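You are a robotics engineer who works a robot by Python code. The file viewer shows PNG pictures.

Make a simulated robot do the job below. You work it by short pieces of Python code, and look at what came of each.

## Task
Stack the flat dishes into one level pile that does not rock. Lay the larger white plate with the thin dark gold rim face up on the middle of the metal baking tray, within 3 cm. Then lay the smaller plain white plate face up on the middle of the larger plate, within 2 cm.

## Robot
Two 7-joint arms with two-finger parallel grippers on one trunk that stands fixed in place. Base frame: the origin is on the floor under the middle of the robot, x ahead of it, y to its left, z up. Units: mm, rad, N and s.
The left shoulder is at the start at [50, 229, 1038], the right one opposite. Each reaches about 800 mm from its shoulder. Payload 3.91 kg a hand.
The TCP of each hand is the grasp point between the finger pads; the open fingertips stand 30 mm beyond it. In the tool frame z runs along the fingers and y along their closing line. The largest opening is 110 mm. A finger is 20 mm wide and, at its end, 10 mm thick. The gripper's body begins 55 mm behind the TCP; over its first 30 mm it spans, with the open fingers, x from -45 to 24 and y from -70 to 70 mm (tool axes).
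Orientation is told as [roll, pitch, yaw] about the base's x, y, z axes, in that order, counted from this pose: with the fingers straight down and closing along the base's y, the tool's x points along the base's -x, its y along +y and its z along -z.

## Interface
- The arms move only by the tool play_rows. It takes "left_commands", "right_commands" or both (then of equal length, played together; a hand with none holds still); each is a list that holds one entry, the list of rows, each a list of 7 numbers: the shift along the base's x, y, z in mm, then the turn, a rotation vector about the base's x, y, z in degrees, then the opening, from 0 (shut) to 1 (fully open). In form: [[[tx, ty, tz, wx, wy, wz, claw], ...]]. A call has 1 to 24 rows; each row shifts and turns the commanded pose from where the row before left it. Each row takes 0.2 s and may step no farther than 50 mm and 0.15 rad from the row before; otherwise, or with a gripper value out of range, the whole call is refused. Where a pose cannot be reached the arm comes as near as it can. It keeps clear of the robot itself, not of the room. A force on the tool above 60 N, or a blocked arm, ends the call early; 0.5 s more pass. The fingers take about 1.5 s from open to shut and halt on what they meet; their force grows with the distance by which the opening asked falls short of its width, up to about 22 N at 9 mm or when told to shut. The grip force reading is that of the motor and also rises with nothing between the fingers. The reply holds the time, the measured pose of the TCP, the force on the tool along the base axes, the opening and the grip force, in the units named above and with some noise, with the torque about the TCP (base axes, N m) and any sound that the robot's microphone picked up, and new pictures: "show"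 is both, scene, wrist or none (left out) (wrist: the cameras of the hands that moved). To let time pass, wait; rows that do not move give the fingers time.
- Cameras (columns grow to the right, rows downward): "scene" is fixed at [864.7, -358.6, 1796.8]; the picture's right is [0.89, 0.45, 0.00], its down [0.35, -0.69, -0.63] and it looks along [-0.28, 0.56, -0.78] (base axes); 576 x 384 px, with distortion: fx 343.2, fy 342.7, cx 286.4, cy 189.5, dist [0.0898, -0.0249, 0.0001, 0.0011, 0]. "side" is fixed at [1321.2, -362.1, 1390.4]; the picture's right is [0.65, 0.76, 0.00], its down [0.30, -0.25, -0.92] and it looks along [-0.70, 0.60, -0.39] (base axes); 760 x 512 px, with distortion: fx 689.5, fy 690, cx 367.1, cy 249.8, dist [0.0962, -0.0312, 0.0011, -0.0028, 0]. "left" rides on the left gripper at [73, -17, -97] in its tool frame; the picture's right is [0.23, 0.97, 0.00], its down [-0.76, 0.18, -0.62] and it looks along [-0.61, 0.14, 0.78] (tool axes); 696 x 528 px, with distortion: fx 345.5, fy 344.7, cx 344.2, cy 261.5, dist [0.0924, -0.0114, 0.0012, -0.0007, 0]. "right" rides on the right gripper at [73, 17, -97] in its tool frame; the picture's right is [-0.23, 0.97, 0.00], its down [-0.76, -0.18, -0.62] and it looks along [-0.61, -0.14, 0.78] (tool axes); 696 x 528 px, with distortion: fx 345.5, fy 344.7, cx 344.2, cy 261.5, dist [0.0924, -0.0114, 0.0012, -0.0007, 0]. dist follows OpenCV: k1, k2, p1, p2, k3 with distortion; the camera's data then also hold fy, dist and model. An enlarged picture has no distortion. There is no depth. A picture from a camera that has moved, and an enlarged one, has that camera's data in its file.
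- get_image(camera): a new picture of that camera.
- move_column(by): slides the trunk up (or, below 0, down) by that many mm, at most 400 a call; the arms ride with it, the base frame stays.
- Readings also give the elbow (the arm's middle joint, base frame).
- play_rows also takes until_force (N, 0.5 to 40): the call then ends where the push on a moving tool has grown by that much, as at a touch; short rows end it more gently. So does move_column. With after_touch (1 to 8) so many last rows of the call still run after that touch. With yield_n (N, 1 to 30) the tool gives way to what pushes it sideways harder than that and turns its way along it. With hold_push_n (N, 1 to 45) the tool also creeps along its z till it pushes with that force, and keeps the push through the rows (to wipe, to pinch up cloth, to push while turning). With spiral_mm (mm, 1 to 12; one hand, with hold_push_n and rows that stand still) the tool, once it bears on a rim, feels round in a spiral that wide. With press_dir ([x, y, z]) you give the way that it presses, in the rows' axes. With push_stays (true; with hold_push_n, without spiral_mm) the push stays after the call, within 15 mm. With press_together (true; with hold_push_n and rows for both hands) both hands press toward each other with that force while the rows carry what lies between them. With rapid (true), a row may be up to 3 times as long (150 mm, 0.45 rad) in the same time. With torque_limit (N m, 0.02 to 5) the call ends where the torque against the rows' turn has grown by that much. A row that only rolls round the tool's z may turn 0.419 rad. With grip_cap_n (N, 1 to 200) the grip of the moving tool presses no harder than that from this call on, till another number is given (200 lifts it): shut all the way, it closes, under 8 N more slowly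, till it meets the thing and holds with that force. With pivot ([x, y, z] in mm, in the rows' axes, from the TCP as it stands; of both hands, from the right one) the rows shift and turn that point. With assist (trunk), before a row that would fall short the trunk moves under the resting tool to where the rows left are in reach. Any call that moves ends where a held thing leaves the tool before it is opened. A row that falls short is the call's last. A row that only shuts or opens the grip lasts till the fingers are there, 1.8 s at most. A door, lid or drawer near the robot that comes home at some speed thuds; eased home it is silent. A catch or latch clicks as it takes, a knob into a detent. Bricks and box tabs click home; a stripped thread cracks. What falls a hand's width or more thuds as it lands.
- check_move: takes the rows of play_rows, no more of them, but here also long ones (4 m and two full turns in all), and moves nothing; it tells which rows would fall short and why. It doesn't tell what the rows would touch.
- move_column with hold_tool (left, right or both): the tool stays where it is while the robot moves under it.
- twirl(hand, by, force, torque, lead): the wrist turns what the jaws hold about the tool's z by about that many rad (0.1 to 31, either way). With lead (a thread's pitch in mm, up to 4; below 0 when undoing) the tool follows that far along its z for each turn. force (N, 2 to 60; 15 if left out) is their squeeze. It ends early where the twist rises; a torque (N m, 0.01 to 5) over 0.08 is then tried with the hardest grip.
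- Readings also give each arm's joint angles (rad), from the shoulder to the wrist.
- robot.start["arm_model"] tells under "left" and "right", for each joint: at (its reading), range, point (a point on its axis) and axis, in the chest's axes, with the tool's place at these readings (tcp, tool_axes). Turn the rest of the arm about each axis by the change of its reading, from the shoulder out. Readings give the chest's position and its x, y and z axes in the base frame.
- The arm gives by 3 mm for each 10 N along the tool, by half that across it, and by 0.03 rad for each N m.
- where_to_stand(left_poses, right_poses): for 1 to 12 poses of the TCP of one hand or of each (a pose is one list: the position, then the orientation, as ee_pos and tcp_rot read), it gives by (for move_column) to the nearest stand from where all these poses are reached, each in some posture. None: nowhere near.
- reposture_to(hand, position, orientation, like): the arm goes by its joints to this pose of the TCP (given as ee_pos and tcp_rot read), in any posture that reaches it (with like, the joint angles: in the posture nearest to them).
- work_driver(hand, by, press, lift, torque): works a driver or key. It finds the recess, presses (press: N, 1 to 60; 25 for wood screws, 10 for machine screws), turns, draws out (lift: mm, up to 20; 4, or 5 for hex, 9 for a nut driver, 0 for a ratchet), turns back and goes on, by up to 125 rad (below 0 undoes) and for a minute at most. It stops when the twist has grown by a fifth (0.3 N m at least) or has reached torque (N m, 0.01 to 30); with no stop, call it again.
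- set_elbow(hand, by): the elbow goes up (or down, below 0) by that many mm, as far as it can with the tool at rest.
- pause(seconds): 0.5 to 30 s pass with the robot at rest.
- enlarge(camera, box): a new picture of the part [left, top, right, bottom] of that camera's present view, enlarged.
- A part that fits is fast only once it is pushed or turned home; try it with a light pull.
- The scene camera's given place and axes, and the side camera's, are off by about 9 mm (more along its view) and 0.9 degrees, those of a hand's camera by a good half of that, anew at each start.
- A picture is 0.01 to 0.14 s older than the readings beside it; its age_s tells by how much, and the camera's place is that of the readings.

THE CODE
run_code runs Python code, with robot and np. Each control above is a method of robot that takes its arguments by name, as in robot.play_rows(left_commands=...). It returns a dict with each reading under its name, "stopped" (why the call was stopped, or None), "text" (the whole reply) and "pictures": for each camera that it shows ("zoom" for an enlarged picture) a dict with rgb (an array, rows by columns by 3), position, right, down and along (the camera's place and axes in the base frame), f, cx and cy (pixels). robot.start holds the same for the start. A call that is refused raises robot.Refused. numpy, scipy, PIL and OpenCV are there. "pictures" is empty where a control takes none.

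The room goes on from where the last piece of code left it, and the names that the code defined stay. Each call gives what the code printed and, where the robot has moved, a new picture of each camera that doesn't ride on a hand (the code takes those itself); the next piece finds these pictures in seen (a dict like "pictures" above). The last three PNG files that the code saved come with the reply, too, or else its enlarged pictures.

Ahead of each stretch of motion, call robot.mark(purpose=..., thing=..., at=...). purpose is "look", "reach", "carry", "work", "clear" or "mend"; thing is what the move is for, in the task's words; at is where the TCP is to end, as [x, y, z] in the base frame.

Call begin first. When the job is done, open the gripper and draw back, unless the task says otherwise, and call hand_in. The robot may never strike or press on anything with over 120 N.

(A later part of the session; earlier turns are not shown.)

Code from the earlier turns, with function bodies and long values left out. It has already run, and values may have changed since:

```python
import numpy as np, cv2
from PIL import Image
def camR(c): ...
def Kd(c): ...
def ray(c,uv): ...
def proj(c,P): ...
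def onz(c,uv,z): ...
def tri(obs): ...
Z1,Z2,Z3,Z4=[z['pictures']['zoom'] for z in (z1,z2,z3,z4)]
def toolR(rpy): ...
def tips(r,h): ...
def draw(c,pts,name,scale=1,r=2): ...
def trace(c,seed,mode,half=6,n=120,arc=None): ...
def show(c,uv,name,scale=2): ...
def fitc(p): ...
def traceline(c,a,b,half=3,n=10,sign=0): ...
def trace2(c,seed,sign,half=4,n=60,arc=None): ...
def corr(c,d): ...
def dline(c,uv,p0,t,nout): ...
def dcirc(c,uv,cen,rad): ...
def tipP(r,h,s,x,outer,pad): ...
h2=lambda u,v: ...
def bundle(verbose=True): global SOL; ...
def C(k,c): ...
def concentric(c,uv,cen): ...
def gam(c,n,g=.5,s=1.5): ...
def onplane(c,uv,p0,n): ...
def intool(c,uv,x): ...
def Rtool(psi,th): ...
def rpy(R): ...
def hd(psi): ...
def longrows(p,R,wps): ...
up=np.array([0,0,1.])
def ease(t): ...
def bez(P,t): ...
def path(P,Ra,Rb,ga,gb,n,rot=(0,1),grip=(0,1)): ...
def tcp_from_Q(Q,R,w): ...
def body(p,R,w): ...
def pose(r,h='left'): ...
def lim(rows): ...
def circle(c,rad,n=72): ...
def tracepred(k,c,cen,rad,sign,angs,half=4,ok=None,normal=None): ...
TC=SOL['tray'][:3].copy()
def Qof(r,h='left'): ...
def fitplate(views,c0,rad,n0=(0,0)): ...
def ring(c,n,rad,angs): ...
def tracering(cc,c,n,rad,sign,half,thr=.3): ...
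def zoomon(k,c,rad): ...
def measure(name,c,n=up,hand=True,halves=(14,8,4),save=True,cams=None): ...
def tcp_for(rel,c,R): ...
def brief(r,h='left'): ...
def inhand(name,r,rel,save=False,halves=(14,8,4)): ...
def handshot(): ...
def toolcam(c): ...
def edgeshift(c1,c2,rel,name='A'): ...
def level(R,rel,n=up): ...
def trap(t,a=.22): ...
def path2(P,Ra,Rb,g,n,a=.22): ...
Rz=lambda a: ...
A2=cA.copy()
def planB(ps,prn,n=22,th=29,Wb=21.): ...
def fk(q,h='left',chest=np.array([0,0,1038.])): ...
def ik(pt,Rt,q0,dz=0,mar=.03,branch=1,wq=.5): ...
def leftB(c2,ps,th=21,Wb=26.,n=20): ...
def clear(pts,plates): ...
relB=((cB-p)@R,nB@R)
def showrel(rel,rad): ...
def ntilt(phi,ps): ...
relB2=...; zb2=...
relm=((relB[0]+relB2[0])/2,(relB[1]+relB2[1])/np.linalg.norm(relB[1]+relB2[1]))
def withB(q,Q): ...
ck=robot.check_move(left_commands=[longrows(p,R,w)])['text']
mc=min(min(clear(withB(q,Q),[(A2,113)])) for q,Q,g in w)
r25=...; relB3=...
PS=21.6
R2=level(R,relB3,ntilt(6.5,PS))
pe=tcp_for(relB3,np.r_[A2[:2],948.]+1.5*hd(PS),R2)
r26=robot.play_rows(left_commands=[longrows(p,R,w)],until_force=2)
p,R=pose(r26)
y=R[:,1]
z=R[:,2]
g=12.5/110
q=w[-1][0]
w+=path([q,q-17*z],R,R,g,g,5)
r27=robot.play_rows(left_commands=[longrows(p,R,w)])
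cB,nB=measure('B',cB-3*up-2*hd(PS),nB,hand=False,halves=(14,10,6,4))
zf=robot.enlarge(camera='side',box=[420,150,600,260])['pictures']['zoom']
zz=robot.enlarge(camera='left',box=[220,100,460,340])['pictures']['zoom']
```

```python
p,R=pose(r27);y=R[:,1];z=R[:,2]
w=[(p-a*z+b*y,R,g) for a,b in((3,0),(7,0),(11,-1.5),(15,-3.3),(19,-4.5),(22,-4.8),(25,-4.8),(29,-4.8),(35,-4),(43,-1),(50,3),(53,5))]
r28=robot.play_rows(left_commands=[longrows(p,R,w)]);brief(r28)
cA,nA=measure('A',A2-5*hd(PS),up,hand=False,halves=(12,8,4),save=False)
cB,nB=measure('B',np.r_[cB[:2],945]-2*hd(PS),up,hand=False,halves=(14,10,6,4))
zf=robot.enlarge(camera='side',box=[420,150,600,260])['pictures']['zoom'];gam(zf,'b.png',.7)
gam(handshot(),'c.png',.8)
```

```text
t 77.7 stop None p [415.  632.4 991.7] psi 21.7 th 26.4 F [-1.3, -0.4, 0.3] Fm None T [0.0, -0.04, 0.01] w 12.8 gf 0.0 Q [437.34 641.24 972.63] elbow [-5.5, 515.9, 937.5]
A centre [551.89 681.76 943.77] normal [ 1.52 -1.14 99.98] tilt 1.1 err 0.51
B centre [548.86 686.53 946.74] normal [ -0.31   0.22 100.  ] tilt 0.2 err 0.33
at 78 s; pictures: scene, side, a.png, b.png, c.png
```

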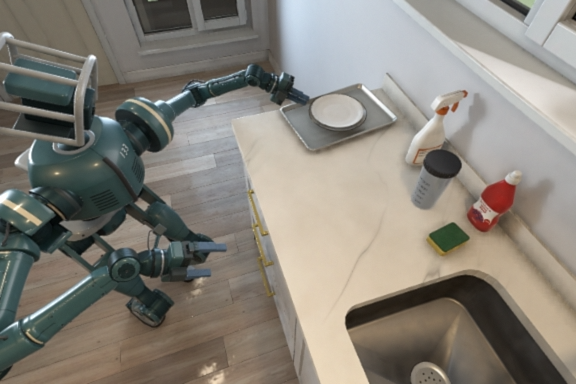

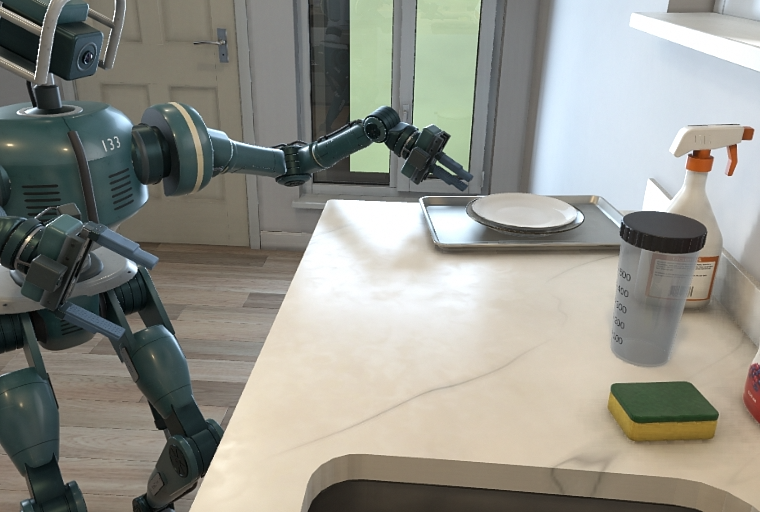

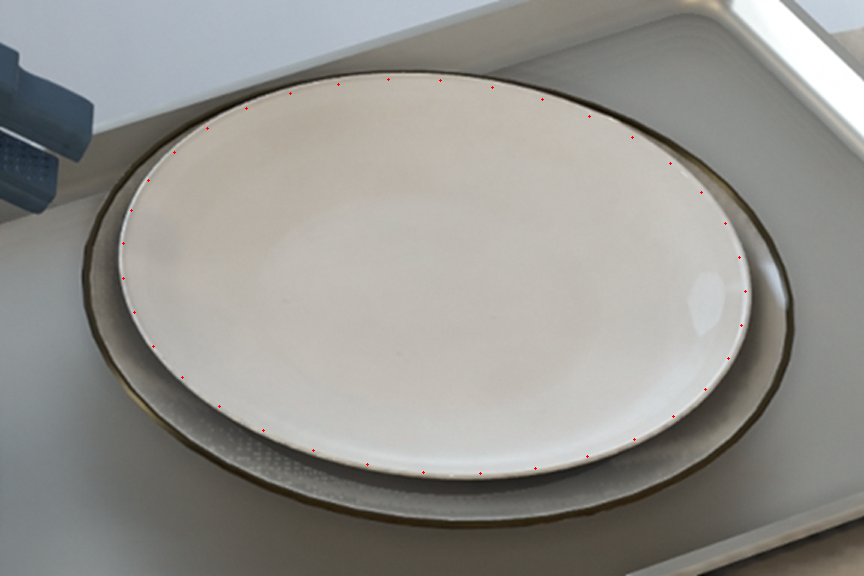

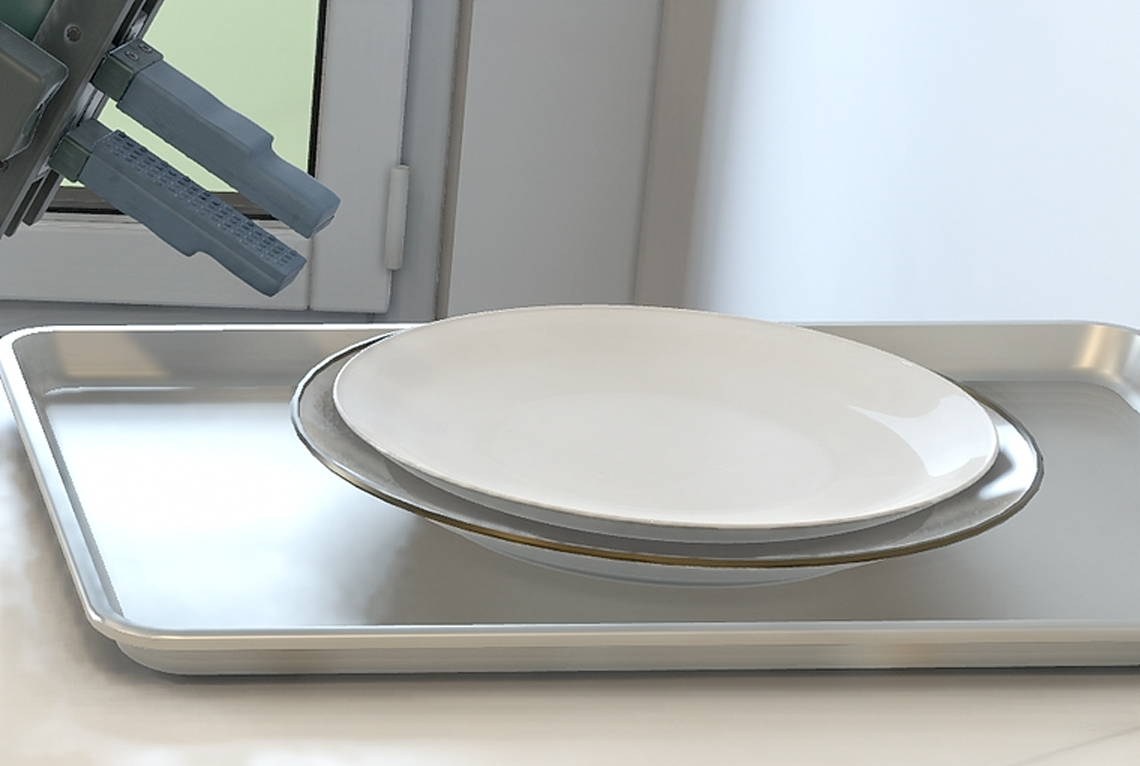

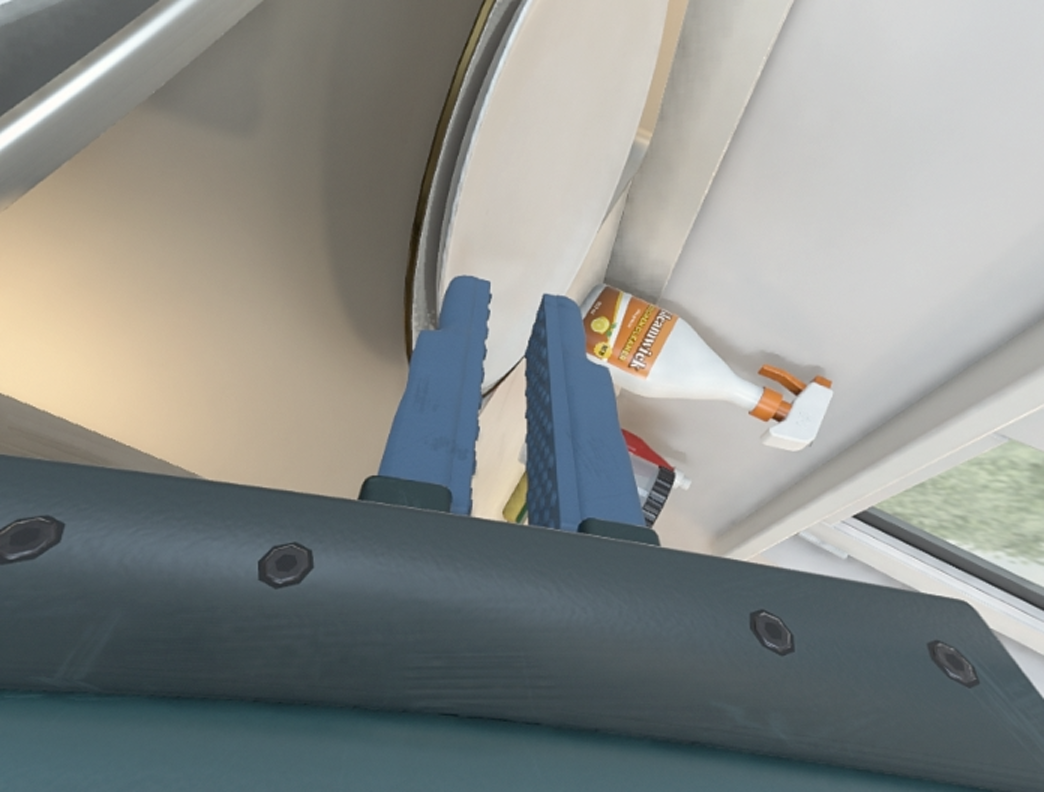

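```python
p,R=pose(r28);pe=p+np.array([-25,-45,125.])
w=path([p,p-20*hd(PS)+60*up,pe],R,R,g,1,10,grip=(.3,1))+[(pe,R,1)]*2
print([clear(body(q,Q,gg*110),[(cB,113)]) for q,Q,gg in w])
ck=robot.check_move(left_commands=[longrows(p,R,w)])['text'];print(ck)
if ck.startswith('every'):
    robot.mark(purpose='clear',thing='smaller plain white plate',at=[float(v) for v in pe])
    r29=robot.play_rows(left_commands=[longrows(p,R,w)]);brief(r29)
c0=np.array([551,684.3,941]);cams=[zoomon('scene',c0,115),zoomon('side',c0,115)]
cB2,nB2=measure('B',cB,up,halves=(6,4),cams=cams,save=False)
views=[]
for cc in cams:
    uv=tracering(cc,c0,up,SOL['A'][3],-1,5,1.)
    keep=dcirc(cc,uv,cB2,98.07)>5;views.append((cc,uv[keep],-1.3))
cA2,nA2,e=fitplate(views,c0,SOL['A'][3]);print('A',cA2,'tilt %.1f'%np.degrees(np.arccos(nA2[2])),e)
print('A-tray',cA2[:2]-TC[:2],'B-A',cB2[:2]-cA2[:2])
Zn=robot.enlarge(camera='scene',box=[260,60,420,220])['pictures']['zoom']
print('tray edge shift px',[np.median(np.linalg.norm(traceline(Zn,a,b,2.5)-traceline(Z1,a,b,2.5),axis=1)).round(2) for a,b in(((149,126),(208,205)),((235,214),(415,149)),((347,61),(422,134)))])
Image.fromarray(np.hstack([Z1['rgb'],Zn['rgb']])).save('a.png')
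draw(cams[1],np.r_[ring(cA2,nA2,111.1,range(0,360,10)),ring(cB2,nB2,98.07,range(0,360,10))],'b.png',1.5,1)
```

```text
[[52, 36, 22], [61, 45, 31], [74, 58, 46], [89, 73, 61], [101, 85, 76], [111, 95, 90], [119, 103, 102], [125, 109, 112], [128, 112, 119], [130, 114, 121], [130, 114, 121], [130, 114, 121]]
every row is in reach
t 80.3 stop None p [ 389.3  587.1 1116. ] psi 21.7 th 26.7 F [0.2, 0.1, 0.6] Fm [-0.03, -0.15, -0.08] T [0.02, -0.01, -0.01] w 110.2 gf 0.0 Q [ 391.41  587.21 1053.3 ] elbow [24.6, 531.2, 981.9]
B centre [548.68 686.58 946.63] normal [ -0.27   0.24 100.  ] tilt 0.2 err 0.36
A [551.36 684.06 941.79] tilt 0.6 0.3660182224804316
A-tray [-1.93 -1.76] B-A [-2.68  2.51]
tray edge shift px [np.float64(0.05), np.float64(0.0), np.float64(0.1)]
at 80 s; pictures: scene, side, a.png, b.png
```

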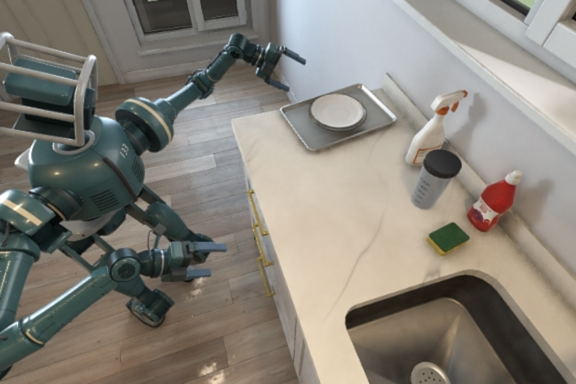

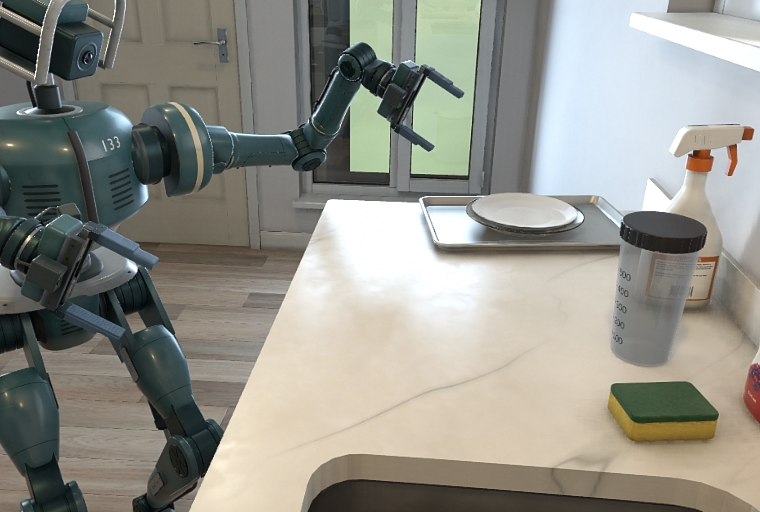

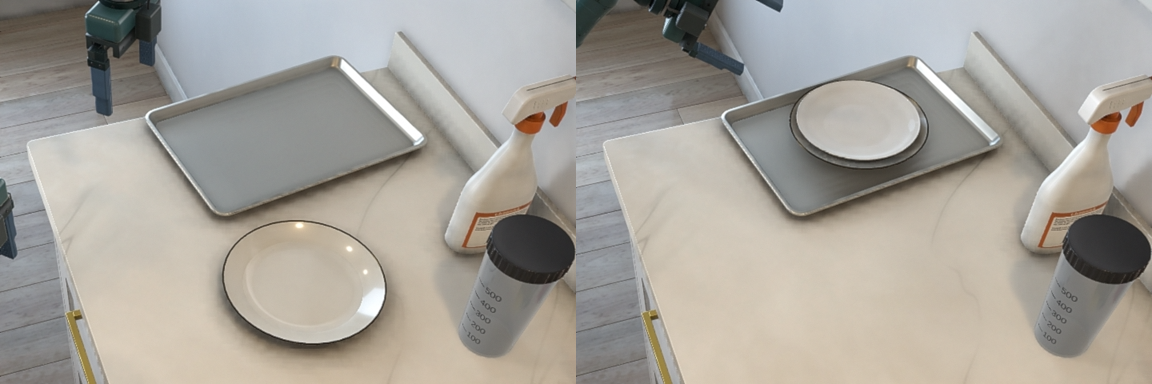

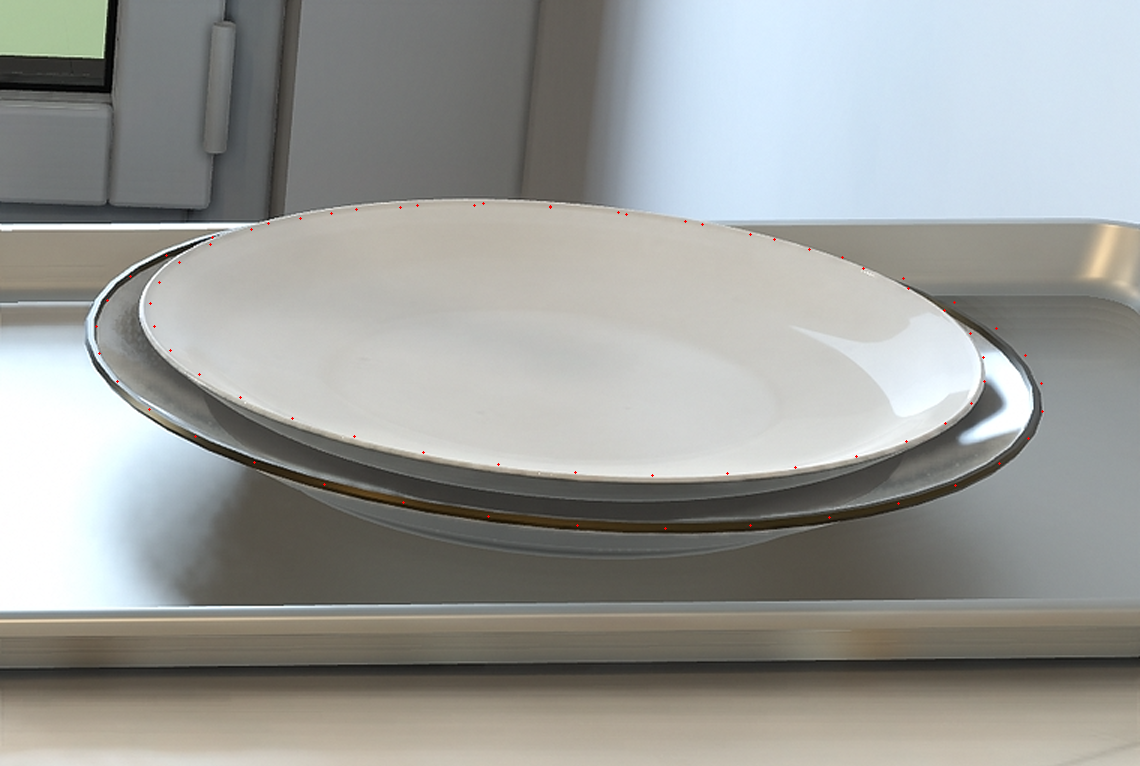

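Request:
hand_in()

```text
Handed in.
```

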